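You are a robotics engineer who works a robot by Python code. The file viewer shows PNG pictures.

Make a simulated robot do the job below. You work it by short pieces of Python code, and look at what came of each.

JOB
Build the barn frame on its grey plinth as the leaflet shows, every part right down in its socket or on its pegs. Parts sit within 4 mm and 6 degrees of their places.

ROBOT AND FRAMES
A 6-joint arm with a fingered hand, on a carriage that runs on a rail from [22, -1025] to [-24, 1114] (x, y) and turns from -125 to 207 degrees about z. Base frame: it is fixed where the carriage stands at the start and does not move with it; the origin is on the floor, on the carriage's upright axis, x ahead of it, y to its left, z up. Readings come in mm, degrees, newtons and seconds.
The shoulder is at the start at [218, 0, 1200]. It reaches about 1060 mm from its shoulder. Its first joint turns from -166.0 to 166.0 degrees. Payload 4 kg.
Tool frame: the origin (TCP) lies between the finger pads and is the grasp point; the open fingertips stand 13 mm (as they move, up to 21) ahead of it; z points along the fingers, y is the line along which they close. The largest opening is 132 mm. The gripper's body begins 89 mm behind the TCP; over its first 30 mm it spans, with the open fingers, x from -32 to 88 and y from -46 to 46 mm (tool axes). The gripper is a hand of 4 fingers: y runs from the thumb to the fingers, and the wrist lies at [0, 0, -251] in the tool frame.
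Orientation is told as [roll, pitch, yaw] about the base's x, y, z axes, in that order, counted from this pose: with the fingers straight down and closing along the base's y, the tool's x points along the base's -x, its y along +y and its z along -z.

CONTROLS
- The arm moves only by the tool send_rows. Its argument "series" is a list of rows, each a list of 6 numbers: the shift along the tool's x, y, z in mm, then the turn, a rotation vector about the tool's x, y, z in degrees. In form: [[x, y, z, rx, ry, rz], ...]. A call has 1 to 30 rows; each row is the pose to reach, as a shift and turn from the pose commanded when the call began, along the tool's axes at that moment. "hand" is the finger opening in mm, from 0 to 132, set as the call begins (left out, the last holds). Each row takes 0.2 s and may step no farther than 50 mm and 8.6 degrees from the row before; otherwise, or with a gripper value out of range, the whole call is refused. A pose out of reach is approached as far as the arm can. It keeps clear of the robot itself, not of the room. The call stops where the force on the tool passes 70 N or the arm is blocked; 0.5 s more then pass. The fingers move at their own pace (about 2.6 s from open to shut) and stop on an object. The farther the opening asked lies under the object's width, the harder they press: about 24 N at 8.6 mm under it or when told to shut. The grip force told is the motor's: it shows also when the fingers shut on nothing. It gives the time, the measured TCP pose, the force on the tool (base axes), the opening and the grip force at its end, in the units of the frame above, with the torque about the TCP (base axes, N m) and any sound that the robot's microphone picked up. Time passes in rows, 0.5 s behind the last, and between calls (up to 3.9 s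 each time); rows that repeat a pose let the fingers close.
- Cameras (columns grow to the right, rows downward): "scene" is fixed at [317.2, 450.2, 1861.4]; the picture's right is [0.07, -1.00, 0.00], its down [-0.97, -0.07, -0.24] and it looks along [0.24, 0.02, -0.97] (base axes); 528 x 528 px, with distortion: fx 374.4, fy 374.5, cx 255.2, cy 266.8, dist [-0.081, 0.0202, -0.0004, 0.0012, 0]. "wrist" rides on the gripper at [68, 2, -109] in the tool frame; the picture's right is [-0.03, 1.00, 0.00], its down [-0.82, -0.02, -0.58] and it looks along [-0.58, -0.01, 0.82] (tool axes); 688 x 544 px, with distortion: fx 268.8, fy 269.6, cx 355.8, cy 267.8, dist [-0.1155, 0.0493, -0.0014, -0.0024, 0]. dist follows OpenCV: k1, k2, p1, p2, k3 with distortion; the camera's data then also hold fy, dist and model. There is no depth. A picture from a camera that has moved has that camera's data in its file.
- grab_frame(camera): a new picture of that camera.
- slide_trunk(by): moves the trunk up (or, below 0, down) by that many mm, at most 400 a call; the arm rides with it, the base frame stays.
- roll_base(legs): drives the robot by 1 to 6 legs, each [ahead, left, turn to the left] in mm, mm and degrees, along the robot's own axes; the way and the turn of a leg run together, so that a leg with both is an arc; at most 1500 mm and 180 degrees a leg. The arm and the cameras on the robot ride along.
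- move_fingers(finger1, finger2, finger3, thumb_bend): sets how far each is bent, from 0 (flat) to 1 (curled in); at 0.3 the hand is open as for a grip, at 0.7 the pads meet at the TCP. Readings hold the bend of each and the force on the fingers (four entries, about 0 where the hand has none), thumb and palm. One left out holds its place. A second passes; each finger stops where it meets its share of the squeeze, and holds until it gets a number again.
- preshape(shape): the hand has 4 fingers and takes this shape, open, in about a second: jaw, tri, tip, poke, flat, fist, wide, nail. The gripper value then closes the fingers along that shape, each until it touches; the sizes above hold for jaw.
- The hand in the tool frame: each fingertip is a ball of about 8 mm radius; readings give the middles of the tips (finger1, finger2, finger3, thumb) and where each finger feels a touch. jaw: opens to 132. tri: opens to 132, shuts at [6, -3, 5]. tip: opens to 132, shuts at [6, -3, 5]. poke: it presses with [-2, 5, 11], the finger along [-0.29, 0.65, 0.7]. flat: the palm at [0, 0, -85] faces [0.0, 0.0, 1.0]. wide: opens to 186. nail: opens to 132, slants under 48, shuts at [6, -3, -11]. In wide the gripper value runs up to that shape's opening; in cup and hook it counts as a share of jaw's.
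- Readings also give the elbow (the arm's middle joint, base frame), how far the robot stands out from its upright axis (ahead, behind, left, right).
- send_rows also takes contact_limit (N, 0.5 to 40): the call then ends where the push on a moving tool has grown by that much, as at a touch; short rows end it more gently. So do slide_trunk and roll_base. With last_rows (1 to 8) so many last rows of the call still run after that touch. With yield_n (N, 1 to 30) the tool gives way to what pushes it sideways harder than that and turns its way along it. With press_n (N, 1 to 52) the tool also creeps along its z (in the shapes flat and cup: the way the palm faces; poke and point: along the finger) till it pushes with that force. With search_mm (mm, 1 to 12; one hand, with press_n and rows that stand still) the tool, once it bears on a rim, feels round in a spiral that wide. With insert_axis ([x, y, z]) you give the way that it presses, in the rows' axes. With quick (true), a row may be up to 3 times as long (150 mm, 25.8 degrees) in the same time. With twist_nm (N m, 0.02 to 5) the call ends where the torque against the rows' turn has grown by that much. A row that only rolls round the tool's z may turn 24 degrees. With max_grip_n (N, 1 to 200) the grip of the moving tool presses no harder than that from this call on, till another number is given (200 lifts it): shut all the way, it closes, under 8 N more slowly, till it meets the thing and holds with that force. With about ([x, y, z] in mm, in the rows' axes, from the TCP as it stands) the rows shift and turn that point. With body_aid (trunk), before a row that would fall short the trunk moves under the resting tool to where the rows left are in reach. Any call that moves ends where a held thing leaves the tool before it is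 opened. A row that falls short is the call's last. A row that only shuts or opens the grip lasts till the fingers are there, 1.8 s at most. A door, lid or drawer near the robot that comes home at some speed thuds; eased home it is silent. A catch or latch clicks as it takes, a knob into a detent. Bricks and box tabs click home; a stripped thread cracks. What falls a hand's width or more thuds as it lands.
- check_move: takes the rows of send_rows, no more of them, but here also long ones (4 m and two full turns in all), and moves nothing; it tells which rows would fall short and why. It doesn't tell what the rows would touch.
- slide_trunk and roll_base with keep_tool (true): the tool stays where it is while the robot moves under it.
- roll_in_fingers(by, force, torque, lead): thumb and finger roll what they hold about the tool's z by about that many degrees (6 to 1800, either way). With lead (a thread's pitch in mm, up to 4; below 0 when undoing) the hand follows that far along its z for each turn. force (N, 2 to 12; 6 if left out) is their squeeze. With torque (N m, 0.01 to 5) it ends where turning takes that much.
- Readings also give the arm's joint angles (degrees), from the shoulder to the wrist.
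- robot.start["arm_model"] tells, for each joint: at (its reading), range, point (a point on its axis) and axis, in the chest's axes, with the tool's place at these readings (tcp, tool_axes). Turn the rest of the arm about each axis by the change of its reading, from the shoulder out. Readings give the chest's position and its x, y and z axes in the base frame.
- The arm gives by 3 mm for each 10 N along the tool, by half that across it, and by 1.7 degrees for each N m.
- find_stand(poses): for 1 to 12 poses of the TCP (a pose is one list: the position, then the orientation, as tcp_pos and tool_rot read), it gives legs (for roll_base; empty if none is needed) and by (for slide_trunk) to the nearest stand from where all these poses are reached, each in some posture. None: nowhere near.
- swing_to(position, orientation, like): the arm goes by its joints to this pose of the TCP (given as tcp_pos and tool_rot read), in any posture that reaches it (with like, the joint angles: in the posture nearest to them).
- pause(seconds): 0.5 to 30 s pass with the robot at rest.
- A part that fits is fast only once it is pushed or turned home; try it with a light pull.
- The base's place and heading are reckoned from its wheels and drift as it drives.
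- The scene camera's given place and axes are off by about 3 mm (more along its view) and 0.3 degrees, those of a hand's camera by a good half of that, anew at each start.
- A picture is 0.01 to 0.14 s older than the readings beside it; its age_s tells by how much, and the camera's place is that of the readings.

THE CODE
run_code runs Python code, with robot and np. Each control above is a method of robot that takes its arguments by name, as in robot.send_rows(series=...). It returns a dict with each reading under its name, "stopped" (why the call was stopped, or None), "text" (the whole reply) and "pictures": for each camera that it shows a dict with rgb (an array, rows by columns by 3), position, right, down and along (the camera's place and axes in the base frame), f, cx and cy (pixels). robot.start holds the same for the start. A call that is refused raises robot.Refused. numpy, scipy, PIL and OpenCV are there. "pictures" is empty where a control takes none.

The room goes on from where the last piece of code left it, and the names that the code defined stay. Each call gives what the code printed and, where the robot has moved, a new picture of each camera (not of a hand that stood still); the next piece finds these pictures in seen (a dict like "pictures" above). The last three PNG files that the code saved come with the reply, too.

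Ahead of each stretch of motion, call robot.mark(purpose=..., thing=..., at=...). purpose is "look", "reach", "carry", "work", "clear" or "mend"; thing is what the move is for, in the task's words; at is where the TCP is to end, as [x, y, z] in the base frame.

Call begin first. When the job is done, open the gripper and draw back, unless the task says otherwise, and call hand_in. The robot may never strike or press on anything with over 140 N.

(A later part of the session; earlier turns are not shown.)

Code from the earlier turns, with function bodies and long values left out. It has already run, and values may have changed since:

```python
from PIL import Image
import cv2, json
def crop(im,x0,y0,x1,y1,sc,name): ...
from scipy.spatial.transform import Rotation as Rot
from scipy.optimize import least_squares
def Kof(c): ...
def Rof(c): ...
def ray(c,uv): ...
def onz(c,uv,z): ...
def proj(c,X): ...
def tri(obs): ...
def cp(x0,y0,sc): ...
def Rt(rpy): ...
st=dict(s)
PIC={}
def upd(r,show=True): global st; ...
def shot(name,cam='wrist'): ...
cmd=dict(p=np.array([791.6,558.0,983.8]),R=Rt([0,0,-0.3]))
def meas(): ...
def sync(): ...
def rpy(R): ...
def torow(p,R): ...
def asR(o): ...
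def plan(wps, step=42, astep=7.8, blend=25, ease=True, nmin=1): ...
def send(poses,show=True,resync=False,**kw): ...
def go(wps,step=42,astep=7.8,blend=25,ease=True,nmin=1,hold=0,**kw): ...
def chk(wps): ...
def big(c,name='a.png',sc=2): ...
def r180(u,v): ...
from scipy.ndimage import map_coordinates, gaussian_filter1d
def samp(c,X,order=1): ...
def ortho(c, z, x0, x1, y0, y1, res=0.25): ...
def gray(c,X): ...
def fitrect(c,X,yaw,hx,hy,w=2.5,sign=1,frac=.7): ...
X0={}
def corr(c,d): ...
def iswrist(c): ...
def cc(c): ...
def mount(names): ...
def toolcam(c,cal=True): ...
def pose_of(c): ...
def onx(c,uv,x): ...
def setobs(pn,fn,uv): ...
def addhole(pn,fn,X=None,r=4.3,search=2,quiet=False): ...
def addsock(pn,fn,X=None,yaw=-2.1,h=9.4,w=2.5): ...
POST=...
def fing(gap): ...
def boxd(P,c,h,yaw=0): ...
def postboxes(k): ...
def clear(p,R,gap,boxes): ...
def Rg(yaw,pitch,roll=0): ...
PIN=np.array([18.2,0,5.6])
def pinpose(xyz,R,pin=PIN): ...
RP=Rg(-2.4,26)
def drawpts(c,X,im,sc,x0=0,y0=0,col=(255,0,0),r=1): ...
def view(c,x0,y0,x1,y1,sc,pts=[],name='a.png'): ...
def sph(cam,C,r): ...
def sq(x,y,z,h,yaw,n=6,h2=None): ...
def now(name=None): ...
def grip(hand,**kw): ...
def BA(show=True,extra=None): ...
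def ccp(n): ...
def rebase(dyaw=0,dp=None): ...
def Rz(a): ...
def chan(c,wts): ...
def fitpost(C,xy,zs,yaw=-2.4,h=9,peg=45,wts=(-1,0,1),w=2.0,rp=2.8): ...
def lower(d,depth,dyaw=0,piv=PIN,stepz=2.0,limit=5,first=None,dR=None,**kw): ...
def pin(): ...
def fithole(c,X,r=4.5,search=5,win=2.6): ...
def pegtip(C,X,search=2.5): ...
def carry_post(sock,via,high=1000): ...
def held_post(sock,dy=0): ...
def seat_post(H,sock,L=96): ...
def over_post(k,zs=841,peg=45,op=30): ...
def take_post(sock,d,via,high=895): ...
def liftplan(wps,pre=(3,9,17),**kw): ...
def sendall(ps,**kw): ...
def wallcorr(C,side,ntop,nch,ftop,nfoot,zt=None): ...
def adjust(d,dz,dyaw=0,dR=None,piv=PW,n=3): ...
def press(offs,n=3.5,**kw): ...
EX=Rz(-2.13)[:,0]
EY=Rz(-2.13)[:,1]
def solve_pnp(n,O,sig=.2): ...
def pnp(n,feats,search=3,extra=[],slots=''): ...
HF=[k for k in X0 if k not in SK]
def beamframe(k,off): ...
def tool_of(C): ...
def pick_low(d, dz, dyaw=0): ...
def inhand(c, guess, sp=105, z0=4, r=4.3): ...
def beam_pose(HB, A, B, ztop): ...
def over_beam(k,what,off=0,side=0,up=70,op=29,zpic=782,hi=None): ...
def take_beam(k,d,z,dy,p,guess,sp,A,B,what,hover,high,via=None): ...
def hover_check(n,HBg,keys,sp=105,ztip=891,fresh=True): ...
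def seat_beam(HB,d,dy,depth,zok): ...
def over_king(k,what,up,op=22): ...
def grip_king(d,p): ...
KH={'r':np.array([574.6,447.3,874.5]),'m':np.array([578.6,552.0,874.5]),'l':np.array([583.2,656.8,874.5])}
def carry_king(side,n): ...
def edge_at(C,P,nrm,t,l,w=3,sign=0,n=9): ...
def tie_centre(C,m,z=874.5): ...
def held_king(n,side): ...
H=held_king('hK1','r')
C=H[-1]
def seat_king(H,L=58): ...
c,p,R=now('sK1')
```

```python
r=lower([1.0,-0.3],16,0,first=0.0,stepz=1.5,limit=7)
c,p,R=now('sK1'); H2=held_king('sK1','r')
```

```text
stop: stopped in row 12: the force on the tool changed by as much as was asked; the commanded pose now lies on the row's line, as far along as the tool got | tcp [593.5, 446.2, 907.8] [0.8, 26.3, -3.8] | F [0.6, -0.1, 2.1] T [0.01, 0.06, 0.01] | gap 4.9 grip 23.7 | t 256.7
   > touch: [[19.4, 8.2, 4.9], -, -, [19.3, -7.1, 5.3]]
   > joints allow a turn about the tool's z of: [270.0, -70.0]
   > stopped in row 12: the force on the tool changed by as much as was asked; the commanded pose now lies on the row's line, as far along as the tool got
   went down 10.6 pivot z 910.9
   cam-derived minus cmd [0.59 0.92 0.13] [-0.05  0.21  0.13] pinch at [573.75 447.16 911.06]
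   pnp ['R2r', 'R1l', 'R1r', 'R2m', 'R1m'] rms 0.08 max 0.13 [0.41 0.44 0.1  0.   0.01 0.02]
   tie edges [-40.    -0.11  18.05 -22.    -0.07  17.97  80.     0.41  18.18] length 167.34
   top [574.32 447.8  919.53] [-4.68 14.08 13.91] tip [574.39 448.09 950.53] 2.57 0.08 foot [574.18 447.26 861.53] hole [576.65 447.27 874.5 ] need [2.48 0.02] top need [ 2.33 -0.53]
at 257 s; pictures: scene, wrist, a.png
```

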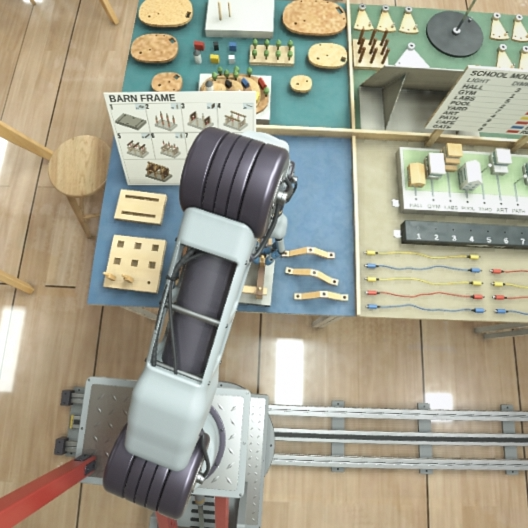

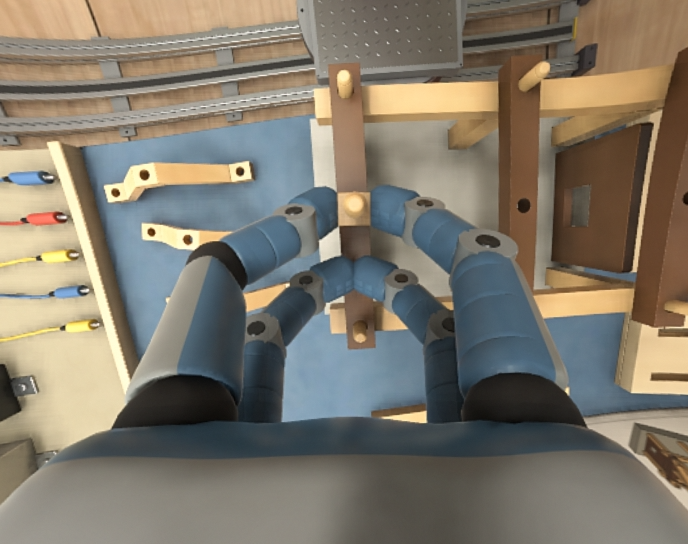

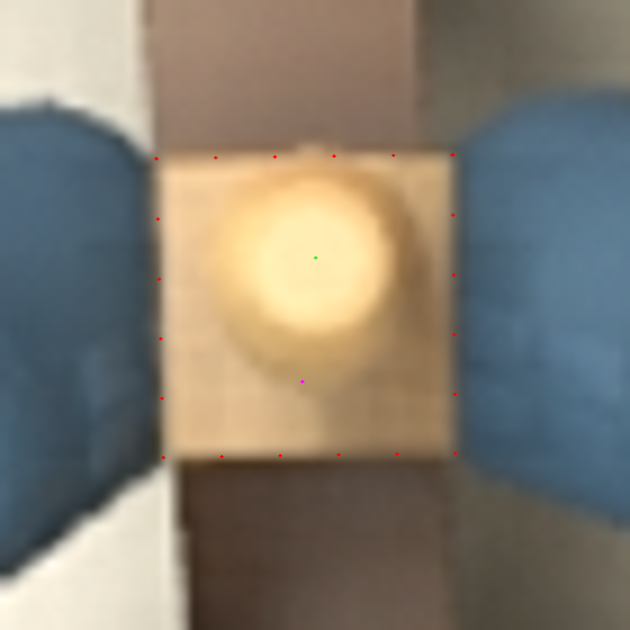

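```python
r=adjust([0,0],0,2.2,piv=PIN,n=2)
KH['m'][:2]=[578.5,552.5]; KH['l'][:2]=[583.5,657.1]
def over_king(k,what,up,op=22):
    robot.mark(purpose='clear',thing=what,at=list(map(float,cmd['p']+[0,0,up])))
    grip(op,show=False); shot('rel'+k)
    t=np.r_[POST[k],822]
    robot.mark(purpose='reach',thing='king post in the rack',at=list(map(float,pinpose(t-[0,0,25],RP))))
    a=cmd['p']+[0,0,up]; hi=pinpose(np.r_[t[:2],895],RP)
    mid=np.r_[hi[0]+15,max(a[1]+30,730),a[2]-8]
    r=go([(a,None),(mid,RP),(hi,RP),(pinpose(t,RP),RP)],blend=22)
    c,p,R=now('o'+k); C=cc('o'+k); t,rr,e=pegtip(C,np.r_[POST[k],837],4); pn=p+R@PIN
    print('   peg',t,round(rr,2),round(e,2),'need',t[:2]-pn[:2],r['fingertips'])
    view(c,245,100,465,305,3,[(C,sq(t[0],t[1],806,7,-2.5)),(C,[t]),(C,[np.r_[pn[:2],806]])])
    crop(PIC['rel'+k]['rgb'],305,160,405,260,6,'b.png')
    return t[:2]-pn[:2],p
d,p=over_king('K2','king post in the right tie',70)
```

```text
stop: None | tcp [593.4, 447.1, 907.1] [1.2, 26.0, -1.6] | F [-0.2, -0.7, 2.5] T [0.07, 0.02, -0.02] | gap 4.9 grip 24.2 | t 257.5
   > touch: [[19.5, 7.6, 5.3], -, -, [18.6, -6.2, 5.2]]
   > joints allow a turn about the tool's z of: [270.0, -70.0]
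   meas-cmd [ 1.44  1.49 -0.83] [0.2  0.01 0.04]
   tips [[17.8, 18.8, 5.1], [-18.8, 17.9, 5.1], [-17.4, -18.7, 4.3], [17.7, -19.0, 4.8]] ff [0.0, 0.1, 0.0, 0.1, 0.0, 0.0]
stop: None | tcp [547.2, 838.7, 816.9] [0.1, 26.0, -2.1] | F [-0.3, 0.3, -1.0] T [0.01, 0.0, 0.02] | gap 22.1 grip 0.2 | t 262.4
   > joints allow a turn about the tool's z of: [250.0, -90.0]
   meas-cmd [-0.2   1.49 -2.15] [ 0.09 -0.    0.26]
   cam-derived minus cmd [-1.78  1.83 -1.27] [0.1  0.08 0.19] pinch at [526.82 839.76 820.76]
   peg [526.87 838.86 837.  ] 2.52 0.2 need [ 0.05 -0.9 ] [[17.8, 18.8, 5.1], [-18.4, 19.2, 4.9], [-18.2, -19.6, 4.8], [18.9, -19.3, 4.9]]
at 262 s; pictures: scene, wrist, a.png, b.png
```

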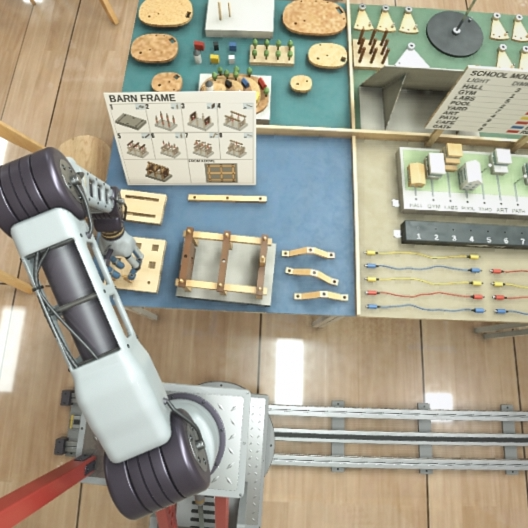

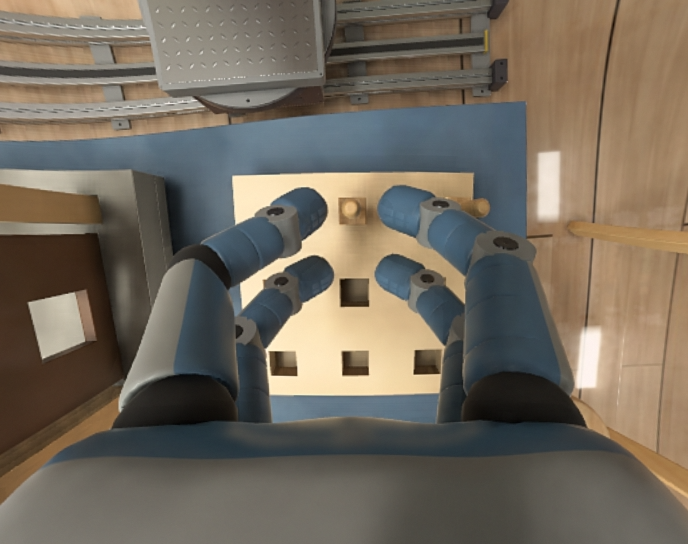

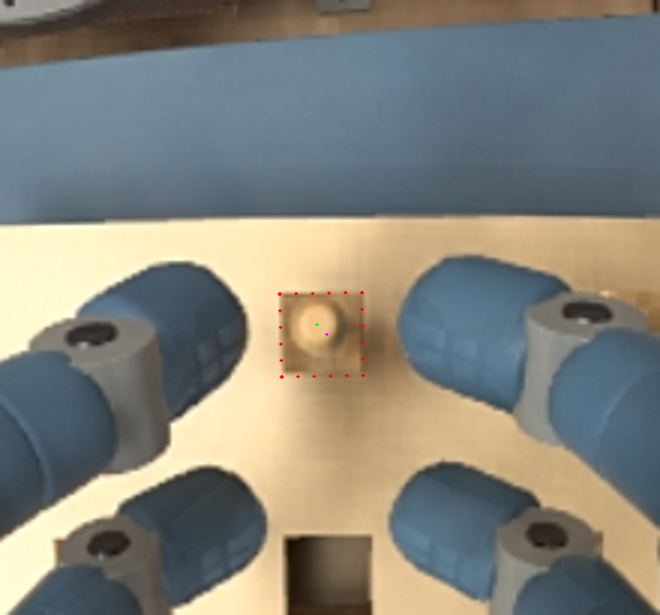

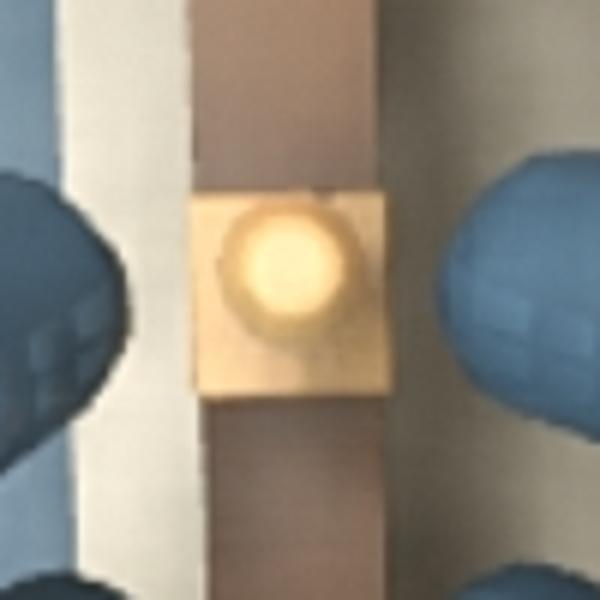

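```python
ok=grip_king(d,p)
if ok:
    c=carry_king('m','hK2'); H=held_king('hK2','m')
```

```text
stop: None | tcp [547.4, 836.8, 795.4] [0.2, 25.9, -2.1] | F [-0.1, 0.5, -0.2] T [-0.01, 0.0, 0.03] | gap 22.1 grip 0.1 | t 263.8
   > joints allow a turn about the tool's z of: [250.0, -90.0]
   meas-cmd [ 1.38 -0.97  0.85] [ 0.18 -0.11  0.21]
stop: None | tcp [547.4, 836.8, 795.6] [0.2, 25.9, -2.1] | F [-0.5, 0.1, -0.4] T [0.0, 0.0, -0.02] | gap 6.2 grip 24.2 | t 265.3
   > mean force: [0.1, 0.16, 0.13]
   > touch: [[17.6, 8.0, 4.3], -, -, [18.8, -5.4, 5.1]]
   > joints allow a turn about the tool's z of: [250.0, -90.0]
   meas-cmd [ 1.38 -0.97  1.05] [ 0.18 -0.11  0.21]
[18.0, 0.0, 0.0, 0.0, 18.1, 0.0] [[17.6, 12.7, 5.2], [-18.0, 5.0, 3.8], [-17.6, -5.2, 3.9], [19.1, -10.7, 5.6]]
stop: None | tcp [599.6, 551.4, 932.5] [-0.1, 25.9, -1.8] | F [-0.3, 0.3, 1.1] T [0.02, 0.03, 0.0] | gap 5.7 grip 24.0 | t 268.8
   > touch: [[18.8, 8.3, 4.9], -, -, [18.3, -5.7, 5.2]]
   > joints allow a turn about the tool's z of: [260.0, -80.0]
   meas-cmd [ 2.3  -0.44  1.45] [-0.09 -0.1   0.24]
[22.0, 0.0, 0.1, 0.1, 22.0, 0.0]
   cam-derived minus cmd [ 2.26 -1.95  1.78] [-0.23 -0.07  0.13] pinch at [580.76 550.52 935.76]
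   pnp ['L3m', 'L3r', 'R3r', 'R2r', 'R1l', 'R1r', 'R3m', 'R2m', 'R1m'] rms 0.13 max 0.27 [ 1.16 -0.17  0.54  0.09  0.04 -0.01]
   tie edges [-40.     0.22  17.73 -22.     0.07  18.13  80.    -0.09  17.86] length 172.08
   top [580.03 552.15 943.68] [-2.58 13.94 13.53] tip [580.1  552.57 974.68] 2.49 0.05 foot [579.9  551.35 885.68] hole [577.45 552.62 874.5 ] need [-2.46  1.27] top need [-2.58  0.47]
at 269 s; pictures: scene, wrist, a.png
```

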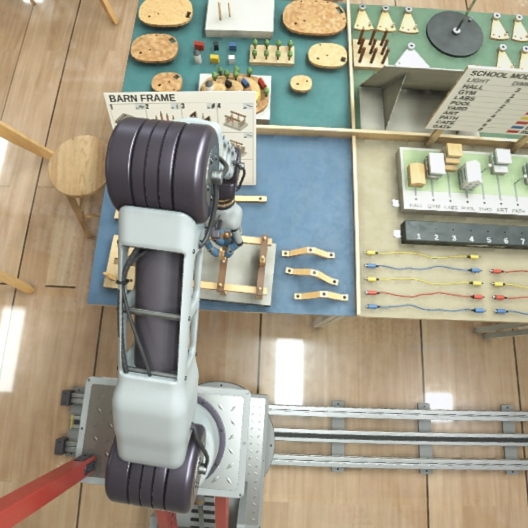

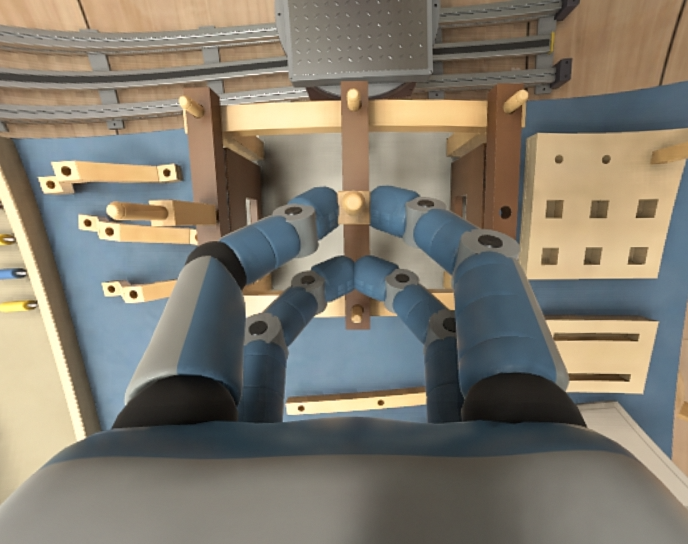

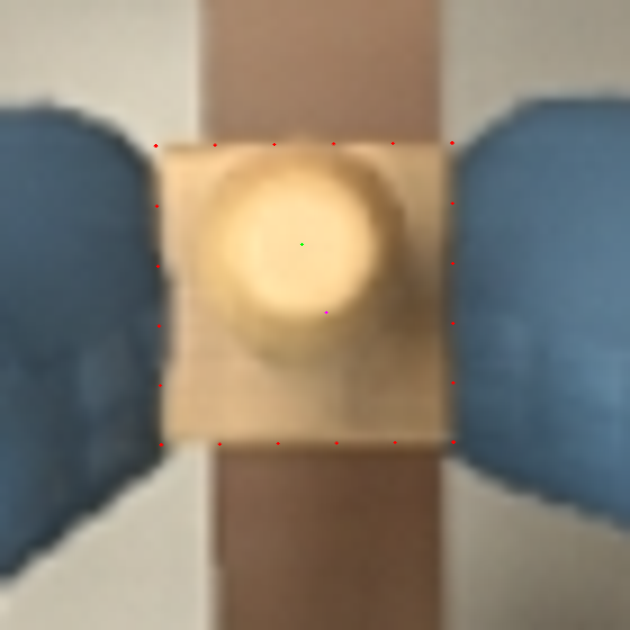

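```python
H=list(H); H[4]=np.array([578.9,552.55,874.5])
r=seat_king(H)
c,p,R=now('sK2'); H2=held_king('sK2','m')
```

```text
shift [-1.09  0.65] turn [ 0.63 -0.1   0.  ] 0.48 expect down 23.18366075150277
stop: stopped in row 18: the force on the tool changed by as much as was asked; the commanded pose now lies on the row's line, as far along as the tool got | tcp [598.3, 551.3, 909.1] [0.4, 26.0, -1.1] | F [-0.2, -0.7, 1.5] T [-0.02, 0.05, 0.01] | gap 5.7 grip 23.7 | t 272.8
   > touch: [[18.1, 7.2, 3.7], -, -, [18.5, -6.2, 5.2]]
   > joints allow a turn about the tool's z of: [260.0, -80.0]
   > stopped in row 18: the force on the tool changed by as much as was asked; the commanded pose now lies on the row's line, as far along as the tool got
   went down 21.6 pivot z 912.4
   cam-derived minus cmd [ 3.22 -1.51  0.4 ] [-0.21  0.1   0.28] pinch at [580.63 551.56 912.85]
   pnp ['R3r', 'R1l', 'R1r', 'R3m', 'R2m', 'R1m'] rms 0.09 max 0.22 [ 1.01 -0.78  0.09  0.09 -0.05  0.06]
   tie edges [-40.     0.6   18.61 -22.     0.51  18.44  80.     0.03  18.2 ] length 167.07
   top [579.44 552.56 921.13] [-0.46 13.87 13.56] tip [579.65 552.44 952.13] 2.55 0.07 foot [579.04 552.77 863.13] hole [580.59 552.83 874.5 ] need [1.55 0.07] top need [1.15 0.28]
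at 273 s; pictures: scene, wrist, a.png
```

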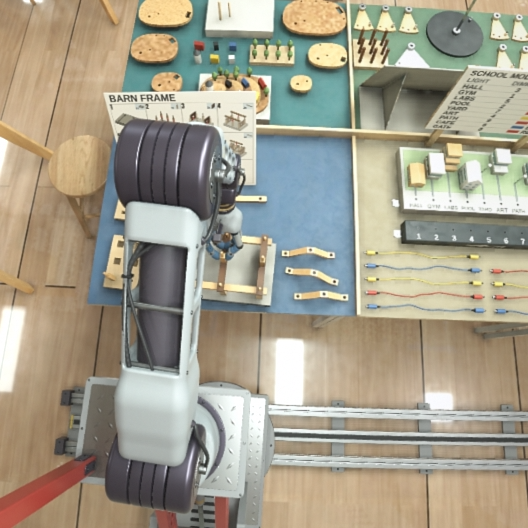

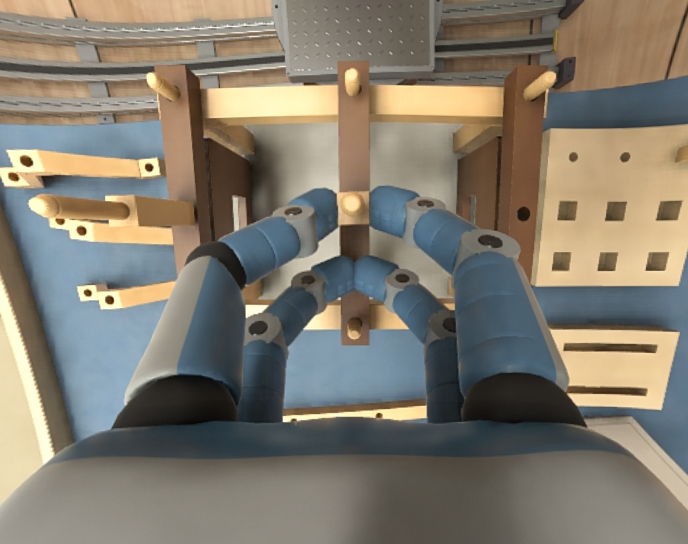

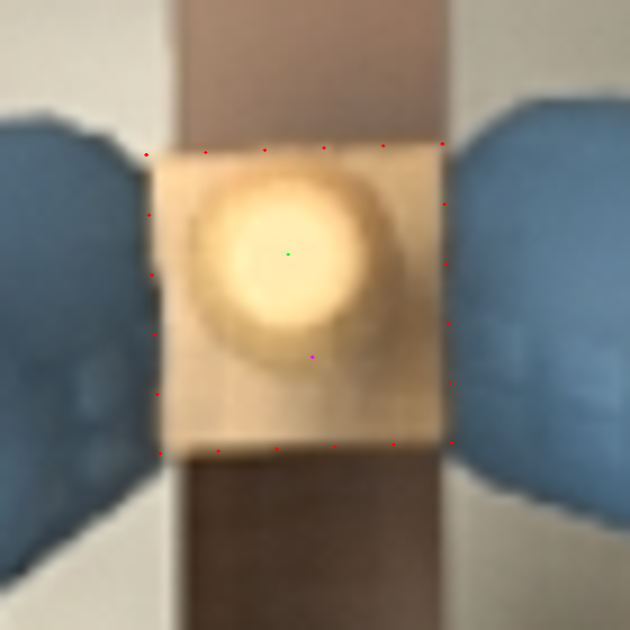

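```python
rebase(0,np.array([1.5,-1,0]))
d,p=over_king('K3','king post in the middle tie',70)
```

```text
tips [[17.9, 20.8, 5.5], [-18.2, 17.6, 5.5], [-17.0, -17.5, 5.5], [17.7, -20.4, 6.0]] ff [0.0, 0.0, 0.1, 0.0, 0.1, 0.0]
stop: None | tcp [550.0, 892.3, 818.4] [0.1, 26.2, -2.0] | F [0.2, -0.6, -0.5] T [0.03, -0.01, -0.01] | gap 21.5 grip 0.1 | t 277.5
   > joints allow a turn about the tool's z of: [240.0, -100.0]
   meas-cmd [ 0.2   0.69 -0.65] [0.1  0.2  0.36]
   cam-derived minus cmd [-0.31  0.62  0.3 ] [0.04 0.23 0.32] pinch at [530.7  892.92 822.38]
   peg [529.94 893.87 837.  ] 2.43 0.06 need [-0.76  0.95] [[17.9, 18.8, 5.4], [-17.9, 19.3, 5.5], [-17.0, -17.5, 5.5], [17.9, -19.3, 5.3]]
at 277 s; pictures: scene, wrist, a.png, b.png
```

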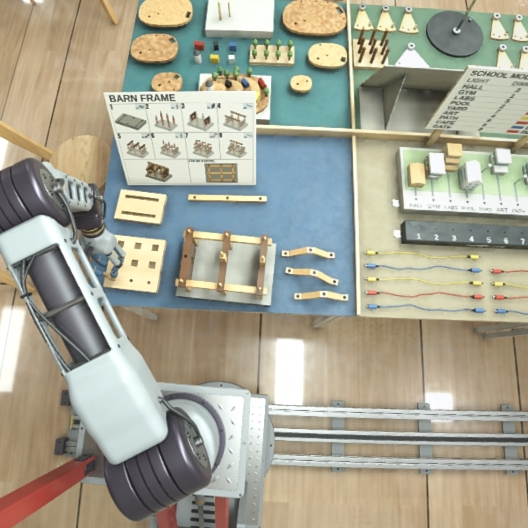

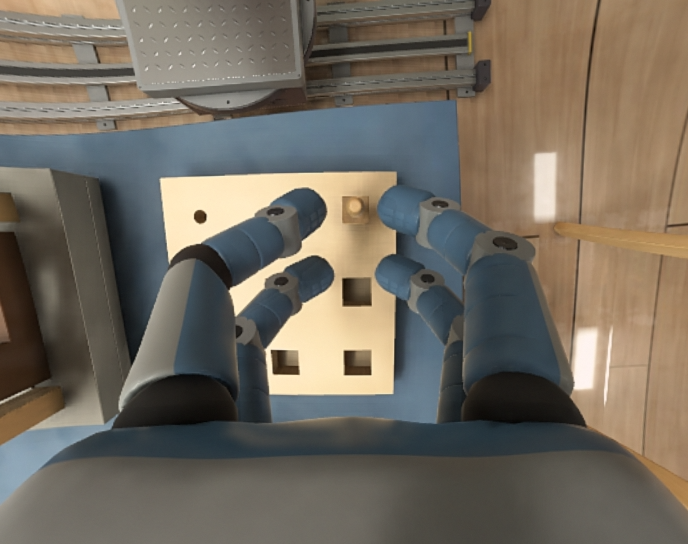

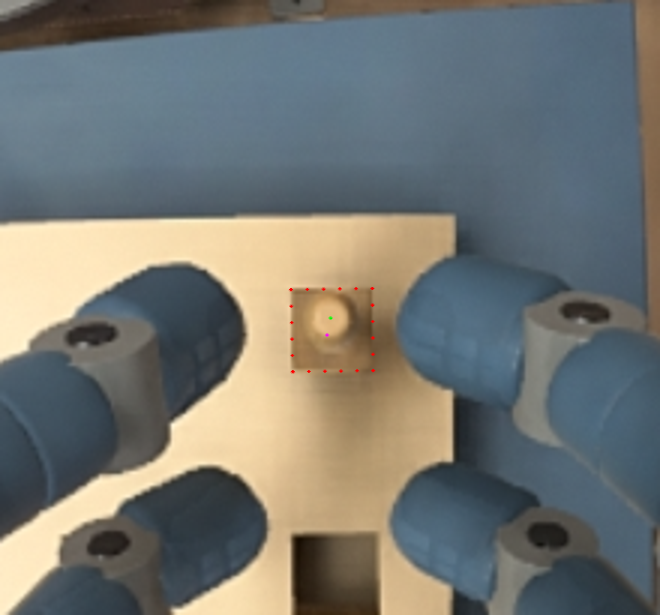

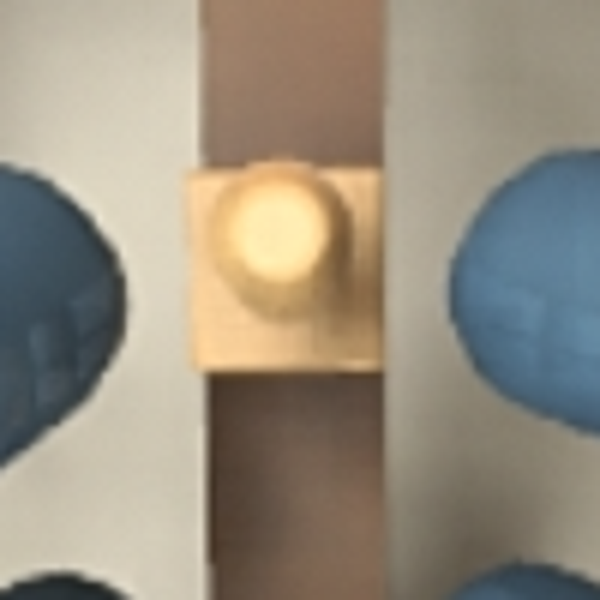

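```python
ok=grip_king(d,p)
if ok:
    c=carry_king('l','hK3'); H=held_king('hK3','l')
    print([pegtip(H[-1],np.r_[X0[k][:2],891]) for k in ('nl','fl')])
```

```text
stop: None | tcp [547.9, 893.6, 793.3] [0.1, 26.1, -2.0] | F [-0.1, 0.1, 0.6] T [0.0, 0.02, -0.02] | gap 21.5 grip 0.1 | t 279.0
   > joints allow a turn about the tool's z of: [240.0, -90.0]
   meas-cmd [-0.89  0.54 -1.25] [0.09 0.1  0.36]
stop: None | tcp [547.8, 893.5, 793.5] [0.1, 26.1, -2.0] | F [-0.5, -0.1, -0.5] T [0.02, 0.02, 0.01] | gap 8.4 grip 24.2 | t 280.5
   > mean force: [-0.06, 0.04, -0.07]
   > touch: [[17.4, 5.4, 3.9], -, -, [18.4, -8.6, 4.2]]
   > joints allow a turn about the tool's z of: [240.0, -90.0]
   meas-cmd [-0.99  0.44 -1.05] [0.09 0.1  0.36]
[13.9, 0.1, 0.0, 0.0, 13.9, 0.1] [[18.3, 11.0, 4.6], [-17.6, 6.3, 3.7], [-17.9, -4.5, 3.7], [18.9, -13.2, 3.7]]
stop: None | tcp [603.9, 655.2, 928.3] [0.2, 26.3, -1.9] | F [0.3, -0.4, 0.3] T [-0.01, 0.03, -0.04] | gap 8.6 grip 23.7 | t 283.7
   > touch: [[17.5, 7.3, 4.2], -, -, [18.1, -7.3, 4.6]]
   > joints allow a turn about the tool's z of: [250.0, -80.0]
   meas-cmd [ 1.6  -1.24 -2.75] [0.19 0.29 0.01]
[21.5, 0.0, 0.1, 0.1, 21.5, 0.0]
   cam-derived minus cmd [ 1.12 -1.49 -2.71] [ 0.09  0.31 -0.09] pinch at [584.63 655.63 931.39]
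   pnp ['L3l', 'L3m', 'R3l', 'R3m'] rms 0.36 max 0.98 [ 0.71  0.47  0.12 -0.03  0.04 -0.03]
   tie edges [-40.    -0.44  18.01 -22.    -0.42  17.69  80.     0.1   17.55] length 170.9
   top [586.76 654.98 939.83] [-2.8  14.18 13.95] tip [587.17 654.48 970.83] 2.54 0.03 foot [586.01 655.92 881.83] hole [582.65 656.85 874.5 ] need [-3.35  0.93] top need [-4.11  1.87]
[(array([513.83, 658.81, 891.  ]), np.float64(3.010114055419993), np.float64(0.15773658107323887)), (array([653.03, 653.69, 891.  ]), np.float64(2.904820135395716), np.float64(0.23568325294329126))]
at 284 s; pictures: scene, wrist, a.png
```

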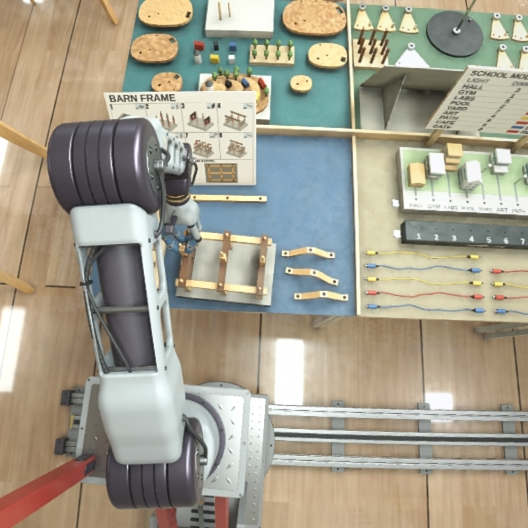

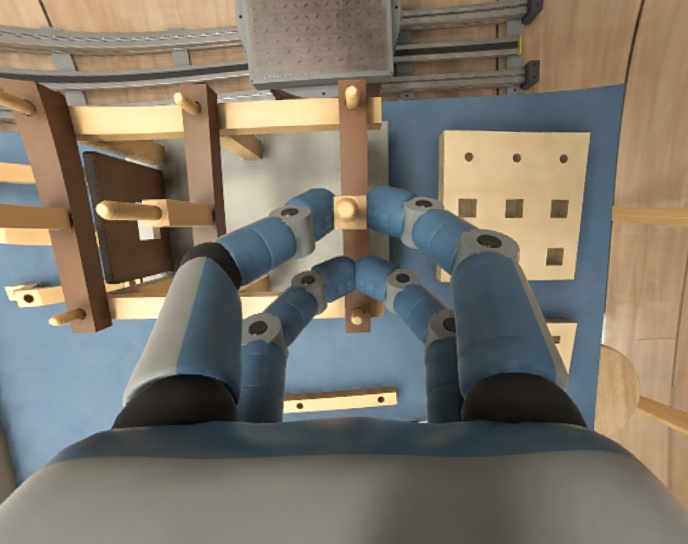

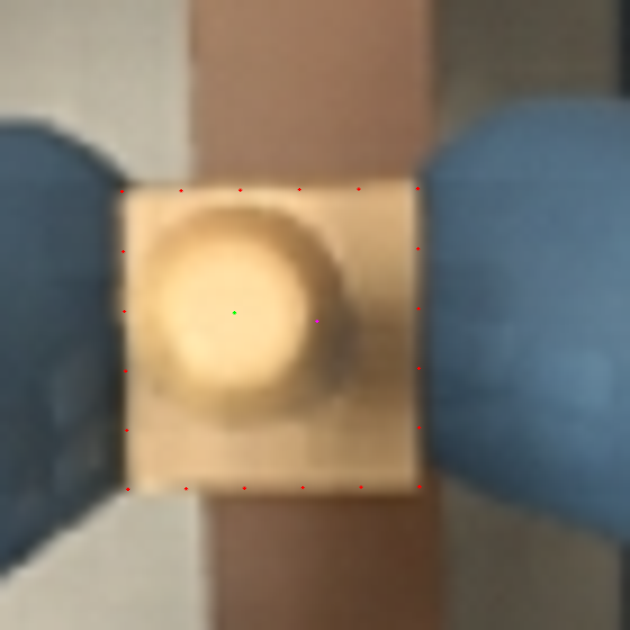

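```python
H=list(H); H[4]=np.array([583.5,656.6,874.5])
r=seat_king(H)
c,p,R=now('sK3'); H2=held_king('sK3','l')
```

```text
shift [-3.03  1.33] turn [-0.74 -0.6   0.  ] 0.7 expect down 19.327306210184474
stop: stopped in row 18: the force on the tool changed by as much as was asked; the commanded pose now lies on the row's line, as far along as the tool got | tcp [601.5, 658.1, 906.9] [-0.6, 25.3, -1.6] | F [0.1, 0.9, 2.2] T [-0.04, 0.01, 0.04] | gap 8.6 grip 24.6 | t 287.9
   > touch: [[18.1, 6.5, 4.3], -, -, [18.1, -6.6, 3.7]]
   > joints allow a turn about the tool's z of: [250.0, -80.0]
   > stopped in row 18: the force on the tool changed by as much as was asked; the commanded pose now lies on the row's line, as far along as the tool got
   went down 24.1 pivot z 909.7
   cam-derived minus cmd [1.17 1.6  0.03] [ 0.18  0.08 -0.  ] pinch at [581.65 660.03 909.74]
   pnp ['L3l', 'R3l', 'R1l'] rms 0.23 max 0.5 [-1.09  0.09  0.81  0.02 -0.05 -0.01]
   tie edges [-40.     0.19  17.81 -22.     0.18  17.8   80.     0.41  17.73] length 166.88
   top [583.26 657.83 917.49] [-1.64 14.37 14.26] tip [583.18 657.97 948.49] 2.54 0.05 foot [583.4  657.57 859.49] hole [585.39 657.28 874.5 ] need [ 1.99 -0.29] top need [ 2.13 -0.55]
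at 288 s; pictures: scene, wrist, a.png
```

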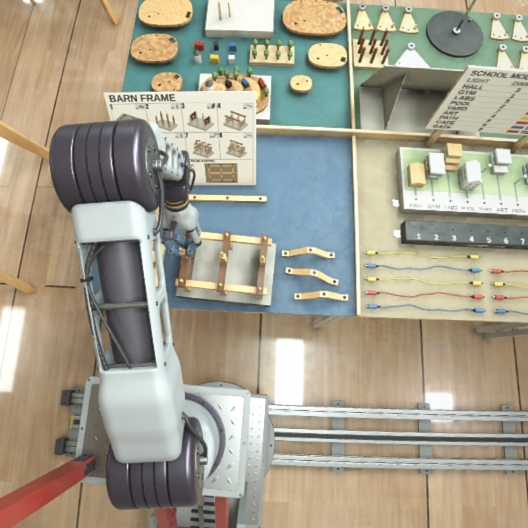

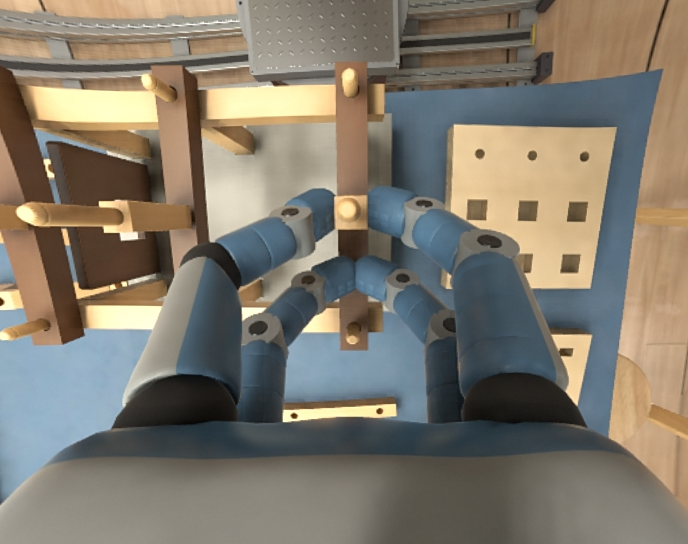

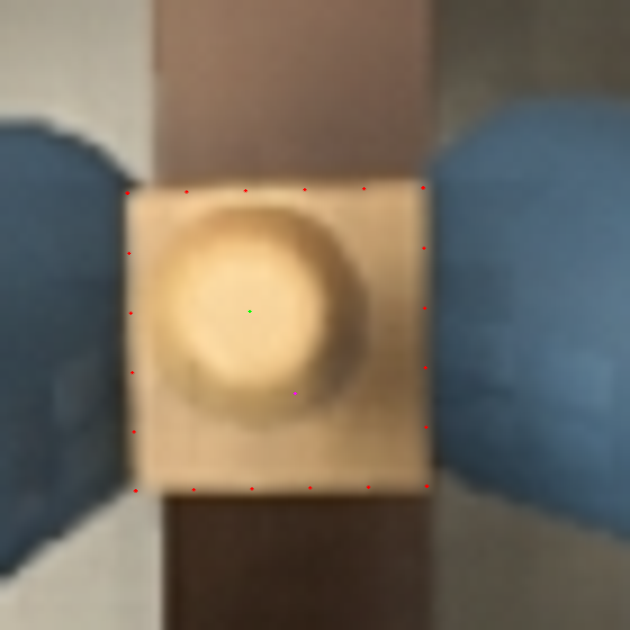

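```python
def rframe(k):
    e=X0[k+'l']-X0[k+'r']; e[2]=0; e/=np.linalg.norm(e); m=(X0[k+'l']+X0[k+'r'])/2; m[2]=0; return m,e,np.array([e[1],-e[0],0])
def sideview(C,k,off,res=.15):
    m,e,nx=rframe(k); ss=np.arange(-90,90,res); zs=np.arange(810,730,-res); S,Z=np.meshgrid(ss,zs)
    P=m+off*nx+S.ravel()[:,None]*e+np.c_[0*Z.ravel(),0*Z.ravel(),Z.ravel()]; uv=proj(C,P).astype(np.float32)
    im=cv2.remap(np.asarray(C['rgb']).astype(np.uint8),uv[:,0].reshape(S.shape),uv[:,1].reshape(S.shape),cv2.INTER_CUBIC)
    for s_ in (-18,0,18):
        for z in range(740,811,5): cv2.circle(im,(int((s_+90)/res),int((810-z)/res)),2 if z%10 else 3,(255,0,0),-1)
    return im
Image.fromarray(np.vstack([sideview(ccp('c1'),'R1',9),sideview(ccp('oT1'),'R3',9)])).save('a.png')
Image.fromarray(ortho(ccp('c1'),798.5,490,545,225,305,.1)).save('b.png')
```

```text
at 288 s; pictures: a.png, b.png
```

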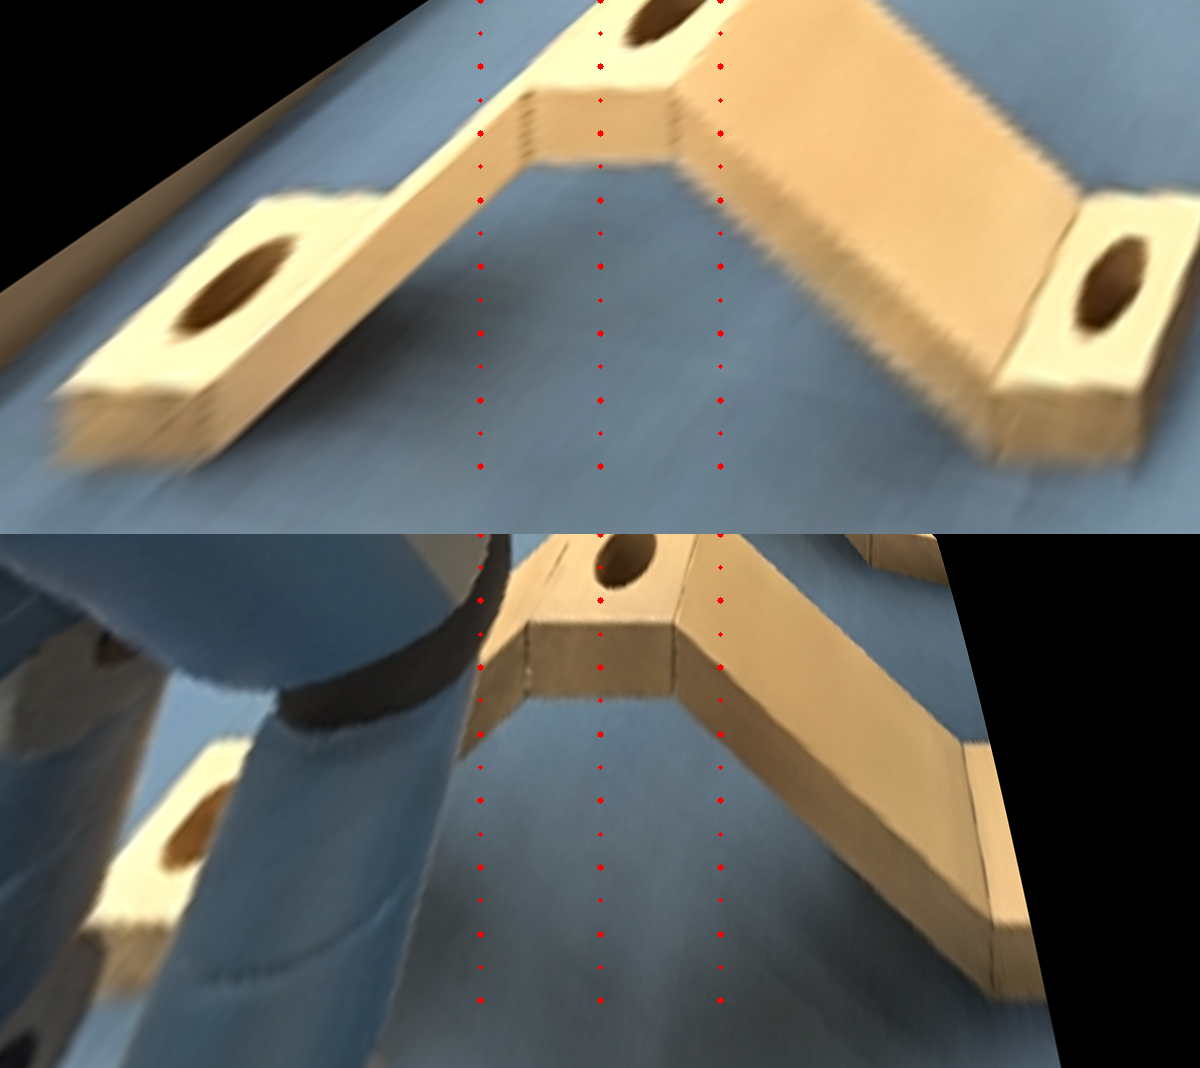

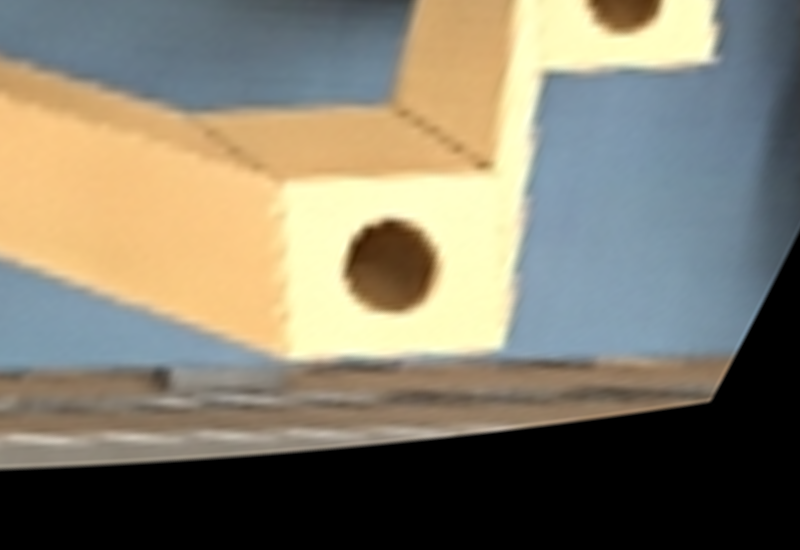

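```python
print(X0['R3m'],X0['R3l'])
def over_rafter(k,what,up,op=27,side=0,first=False):
    robot.mark(purpose='clear',thing=what,at=list(map(float,cmd['p']+[0,0,up])))
    grip(op,show=False); shot('rel'+k)
    g,ya=beamframe(k,0); g=g+(Rt([0,0,ya])@[0,side,0])[:2]
    robot.mark(purpose='reach',thing='rafter',at=[float(g[0]),float(g[1]),789.5])
    a=cmd['p']+[0,0,up]
    mid=np.r_[(a[0]+g[0])/2,min(a[1]-40,400),a[2]]
    r=go([(a,None),(mid,Rg(ya*.7,0)),(np.r_[g,900],ya),(np.r_[g,822],ya)],blend=24)
    c,p,R=now('o'+k); C=pnp('o'+k,HF); p,R=tool_of(C); print('   tool',p,rpy(R),'aim',g,ya,r['fingertips'])
    return g-p[:2],p[2],ya-rpy(R)[2],p
rebase(0,np.array([0.8,0.8,0]))
d,z,dy,p=over_rafter('R3','king post in the left tie',80,first=True)
crop(PIC['relR3']['rgb'],305,160,405,260,6,'b.png')
```

```text
[647.08 307.31 796.95] [645.   377.33 752.04]
   tips [[18.4, 21.9, 4.6], [-18.3, 21.2, 5.1], [-18.2, -20.7, 4.9], [17.2, -21.6, 5.0]] ff [0.0, 0.0, 0.1, 0.1, 0.0, 0.0]
stop: None | tcp [647.0, 306.8, 820.8] [-0.3, 0.0, -88.1] | F [-0.1, 0.2, -0.3] T [0.01, 0.01, 0.01] | gap 27.4 grip 0.1 | t 293.3
   > joints allow a turn about the tool's z of: [200.0, -140.0]
   meas-cmd [ 0.11 -0.4  -1.2 ] [-0.01  0.3   0.36]
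   cam-derived minus cmd [ 1.35  0.25 -1.13] [-0.07  0.25  0.23] pinch at [647.66 325.63 815.25]
   pnp ['R3l', 'R3r', 'R2l', 'R2r', 'R1l', 'R3m', 'R1m'] rms 0.1 max 0.19 [-0.59  1.91  1.58 -0.06  0.04 -0.12]
   tool [647.76 304.85 820.76] [ -0.28  -0.13 -88.11] aim [646.89 307.2 ] -88.45794840192282 [[18.4, 21.9, 4.6], [-18.3, 21.2, 5.1], [-17.9, -21.6, 5.9], [17.2, -21.6, 5.0]]
at 293 s; pictures: scene, wrist, b.png
```

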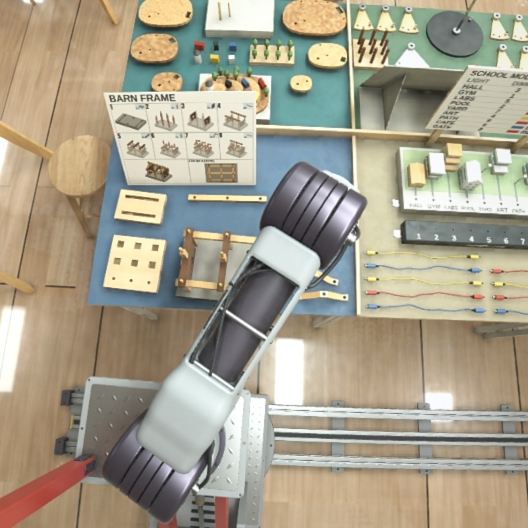

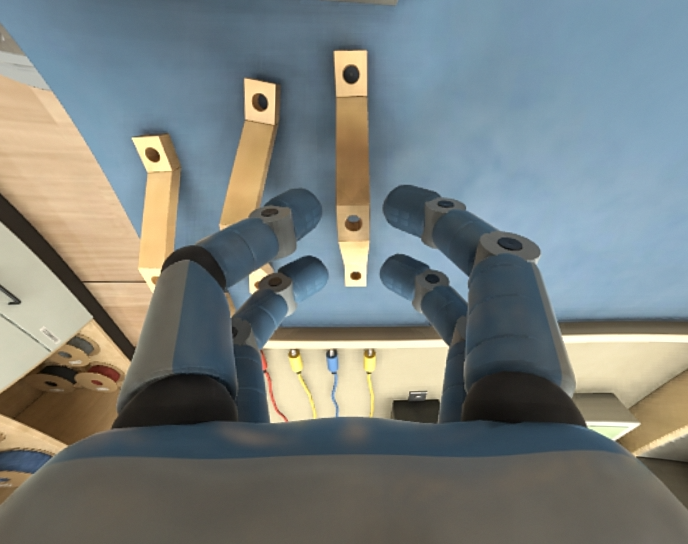

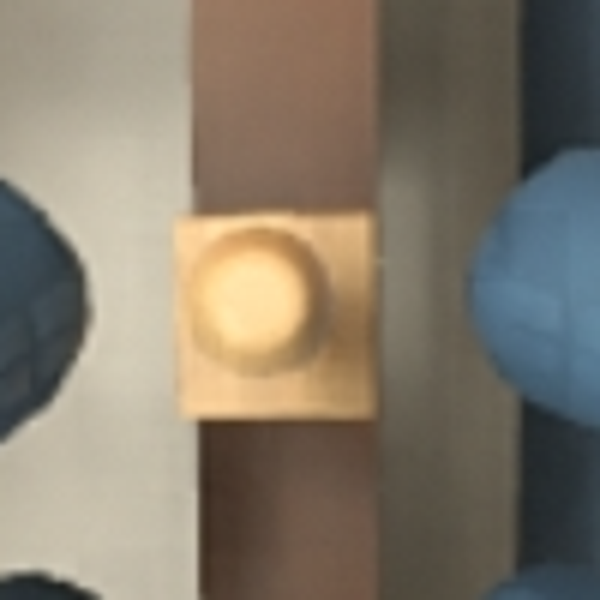

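```python
def inhand_r(c,g0=np.array([0,0,-8.])):
    T=toolcam(c); M=np.array([[70,0,45],[0,0,0],[-70,0,45.]]); U=[]
    for m_ in M:
        Y,rr,e=fithole(T,g0+m_,4.4,4); Y,rr,e=fithole(T,Y,4.4,0); U.append(proj(T,Y)[0]); print('   hole',Y,round(2*rr,2),round(e,2))
    U=np.array(U)
    def pts(q): return q[:3]+M@Rot.from_euler('xyz',q[3:],degrees=True).as_matrix().T
    f=least_squares(lambda q:np.r_[(proj(T,pts(q))-U).ravel()/.2,q[3]/2,q[4]/.6],np.r_[g0,0,0,0]); print('   in hand',f.x,'res',f.fun[:6]*.2); return pts(f.x),Rot.from_euler('xyz',f.x[3:],degrees=True).as_matrix()
def grip_rafter(k,d,z,dy,p):
    rebase(0,p-cmd['p'])
    d=d-(cmd['R']@[1.2,0,0])[:2]
    r=go([(np.r_[cmd['p'][:2]+d,789],Rz(dy)@cmd['R'])],step=8,contact_limit=6)
    if r['stopped']: return
    r=send([(cmd['p'],cmd['R'])]*3,hand=0); print(r['finger forces'],r['fingertips'])
    c,_,_=now('g'+k); crop(c['rgb'],275,30,435,330,3.5,'a.png')
    return inhand_r(c)
HR=grip_rafter('R3',d,z,dy,p)
```

```text
stop: None | tcp [646.5, 307.6, 790.2] [-0.2, -0.1, -88.6] | F [0.1, -0.3, 0.2] T [0.02, -0.01, 0.0] | gap 27.4 grip 0.1 | t 295.1
   > joints allow a turn about the tool's z of: [200.0, -140.0]
   meas-cmd [-0.42  1.6   1.2 ] [-0.1  0.2  0.2]
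stop: None | tcp [646.5, 307.6, 789.7] [-0.2, -0.1, -88.6] | F [0.8, 0.6, -0.4] T [0.01, -0.02, -0.01] | gap 14.3 grip 23.9 | t 296.4
   > mean force: [0.07, 0.13, 0.18]
   > touch: [[18.3, 8.9, 5.4], [-18.0, 9.6, 4.6], [-18.6, -8.6, 3.8], [18.4, -9.2, 4.0]]
   > joints allow a turn about the tool's z of: [200.0, -140.0]
   meas-cmd [-0.42  1.6   0.7 ] [-0.1  0.2  0.2]
[21.7, 20.5, 20.3, 0.0, 21.9, 0.0] [[17.9, 14.0, 4.9], [-17.8, 14.0, 4.7], [-17.1, -13.1, 3.4], [17.7, -14.6, 5.3]]
   cam-derived minus cmd [1.23 1.11 1.5 ] [-0.1   0.25  0.24] pinch at [647.67 325.29 784.87]
   hole [71.65 -1.23 37.  ] 9.23 0.15
   hole [ 2.15 -0.26 -8.  ] 9.49 0.1
   hole [-67.99   0.15  37.  ] 8.73 0.11
   in hand [ 1.79 -0.27 -7.46  0.36 -0.15 -0.57] res [ 0.   -0.   -0.    0.01  0.   -0.01]
at 296 s; pictures: scene, wrist, a.png
```

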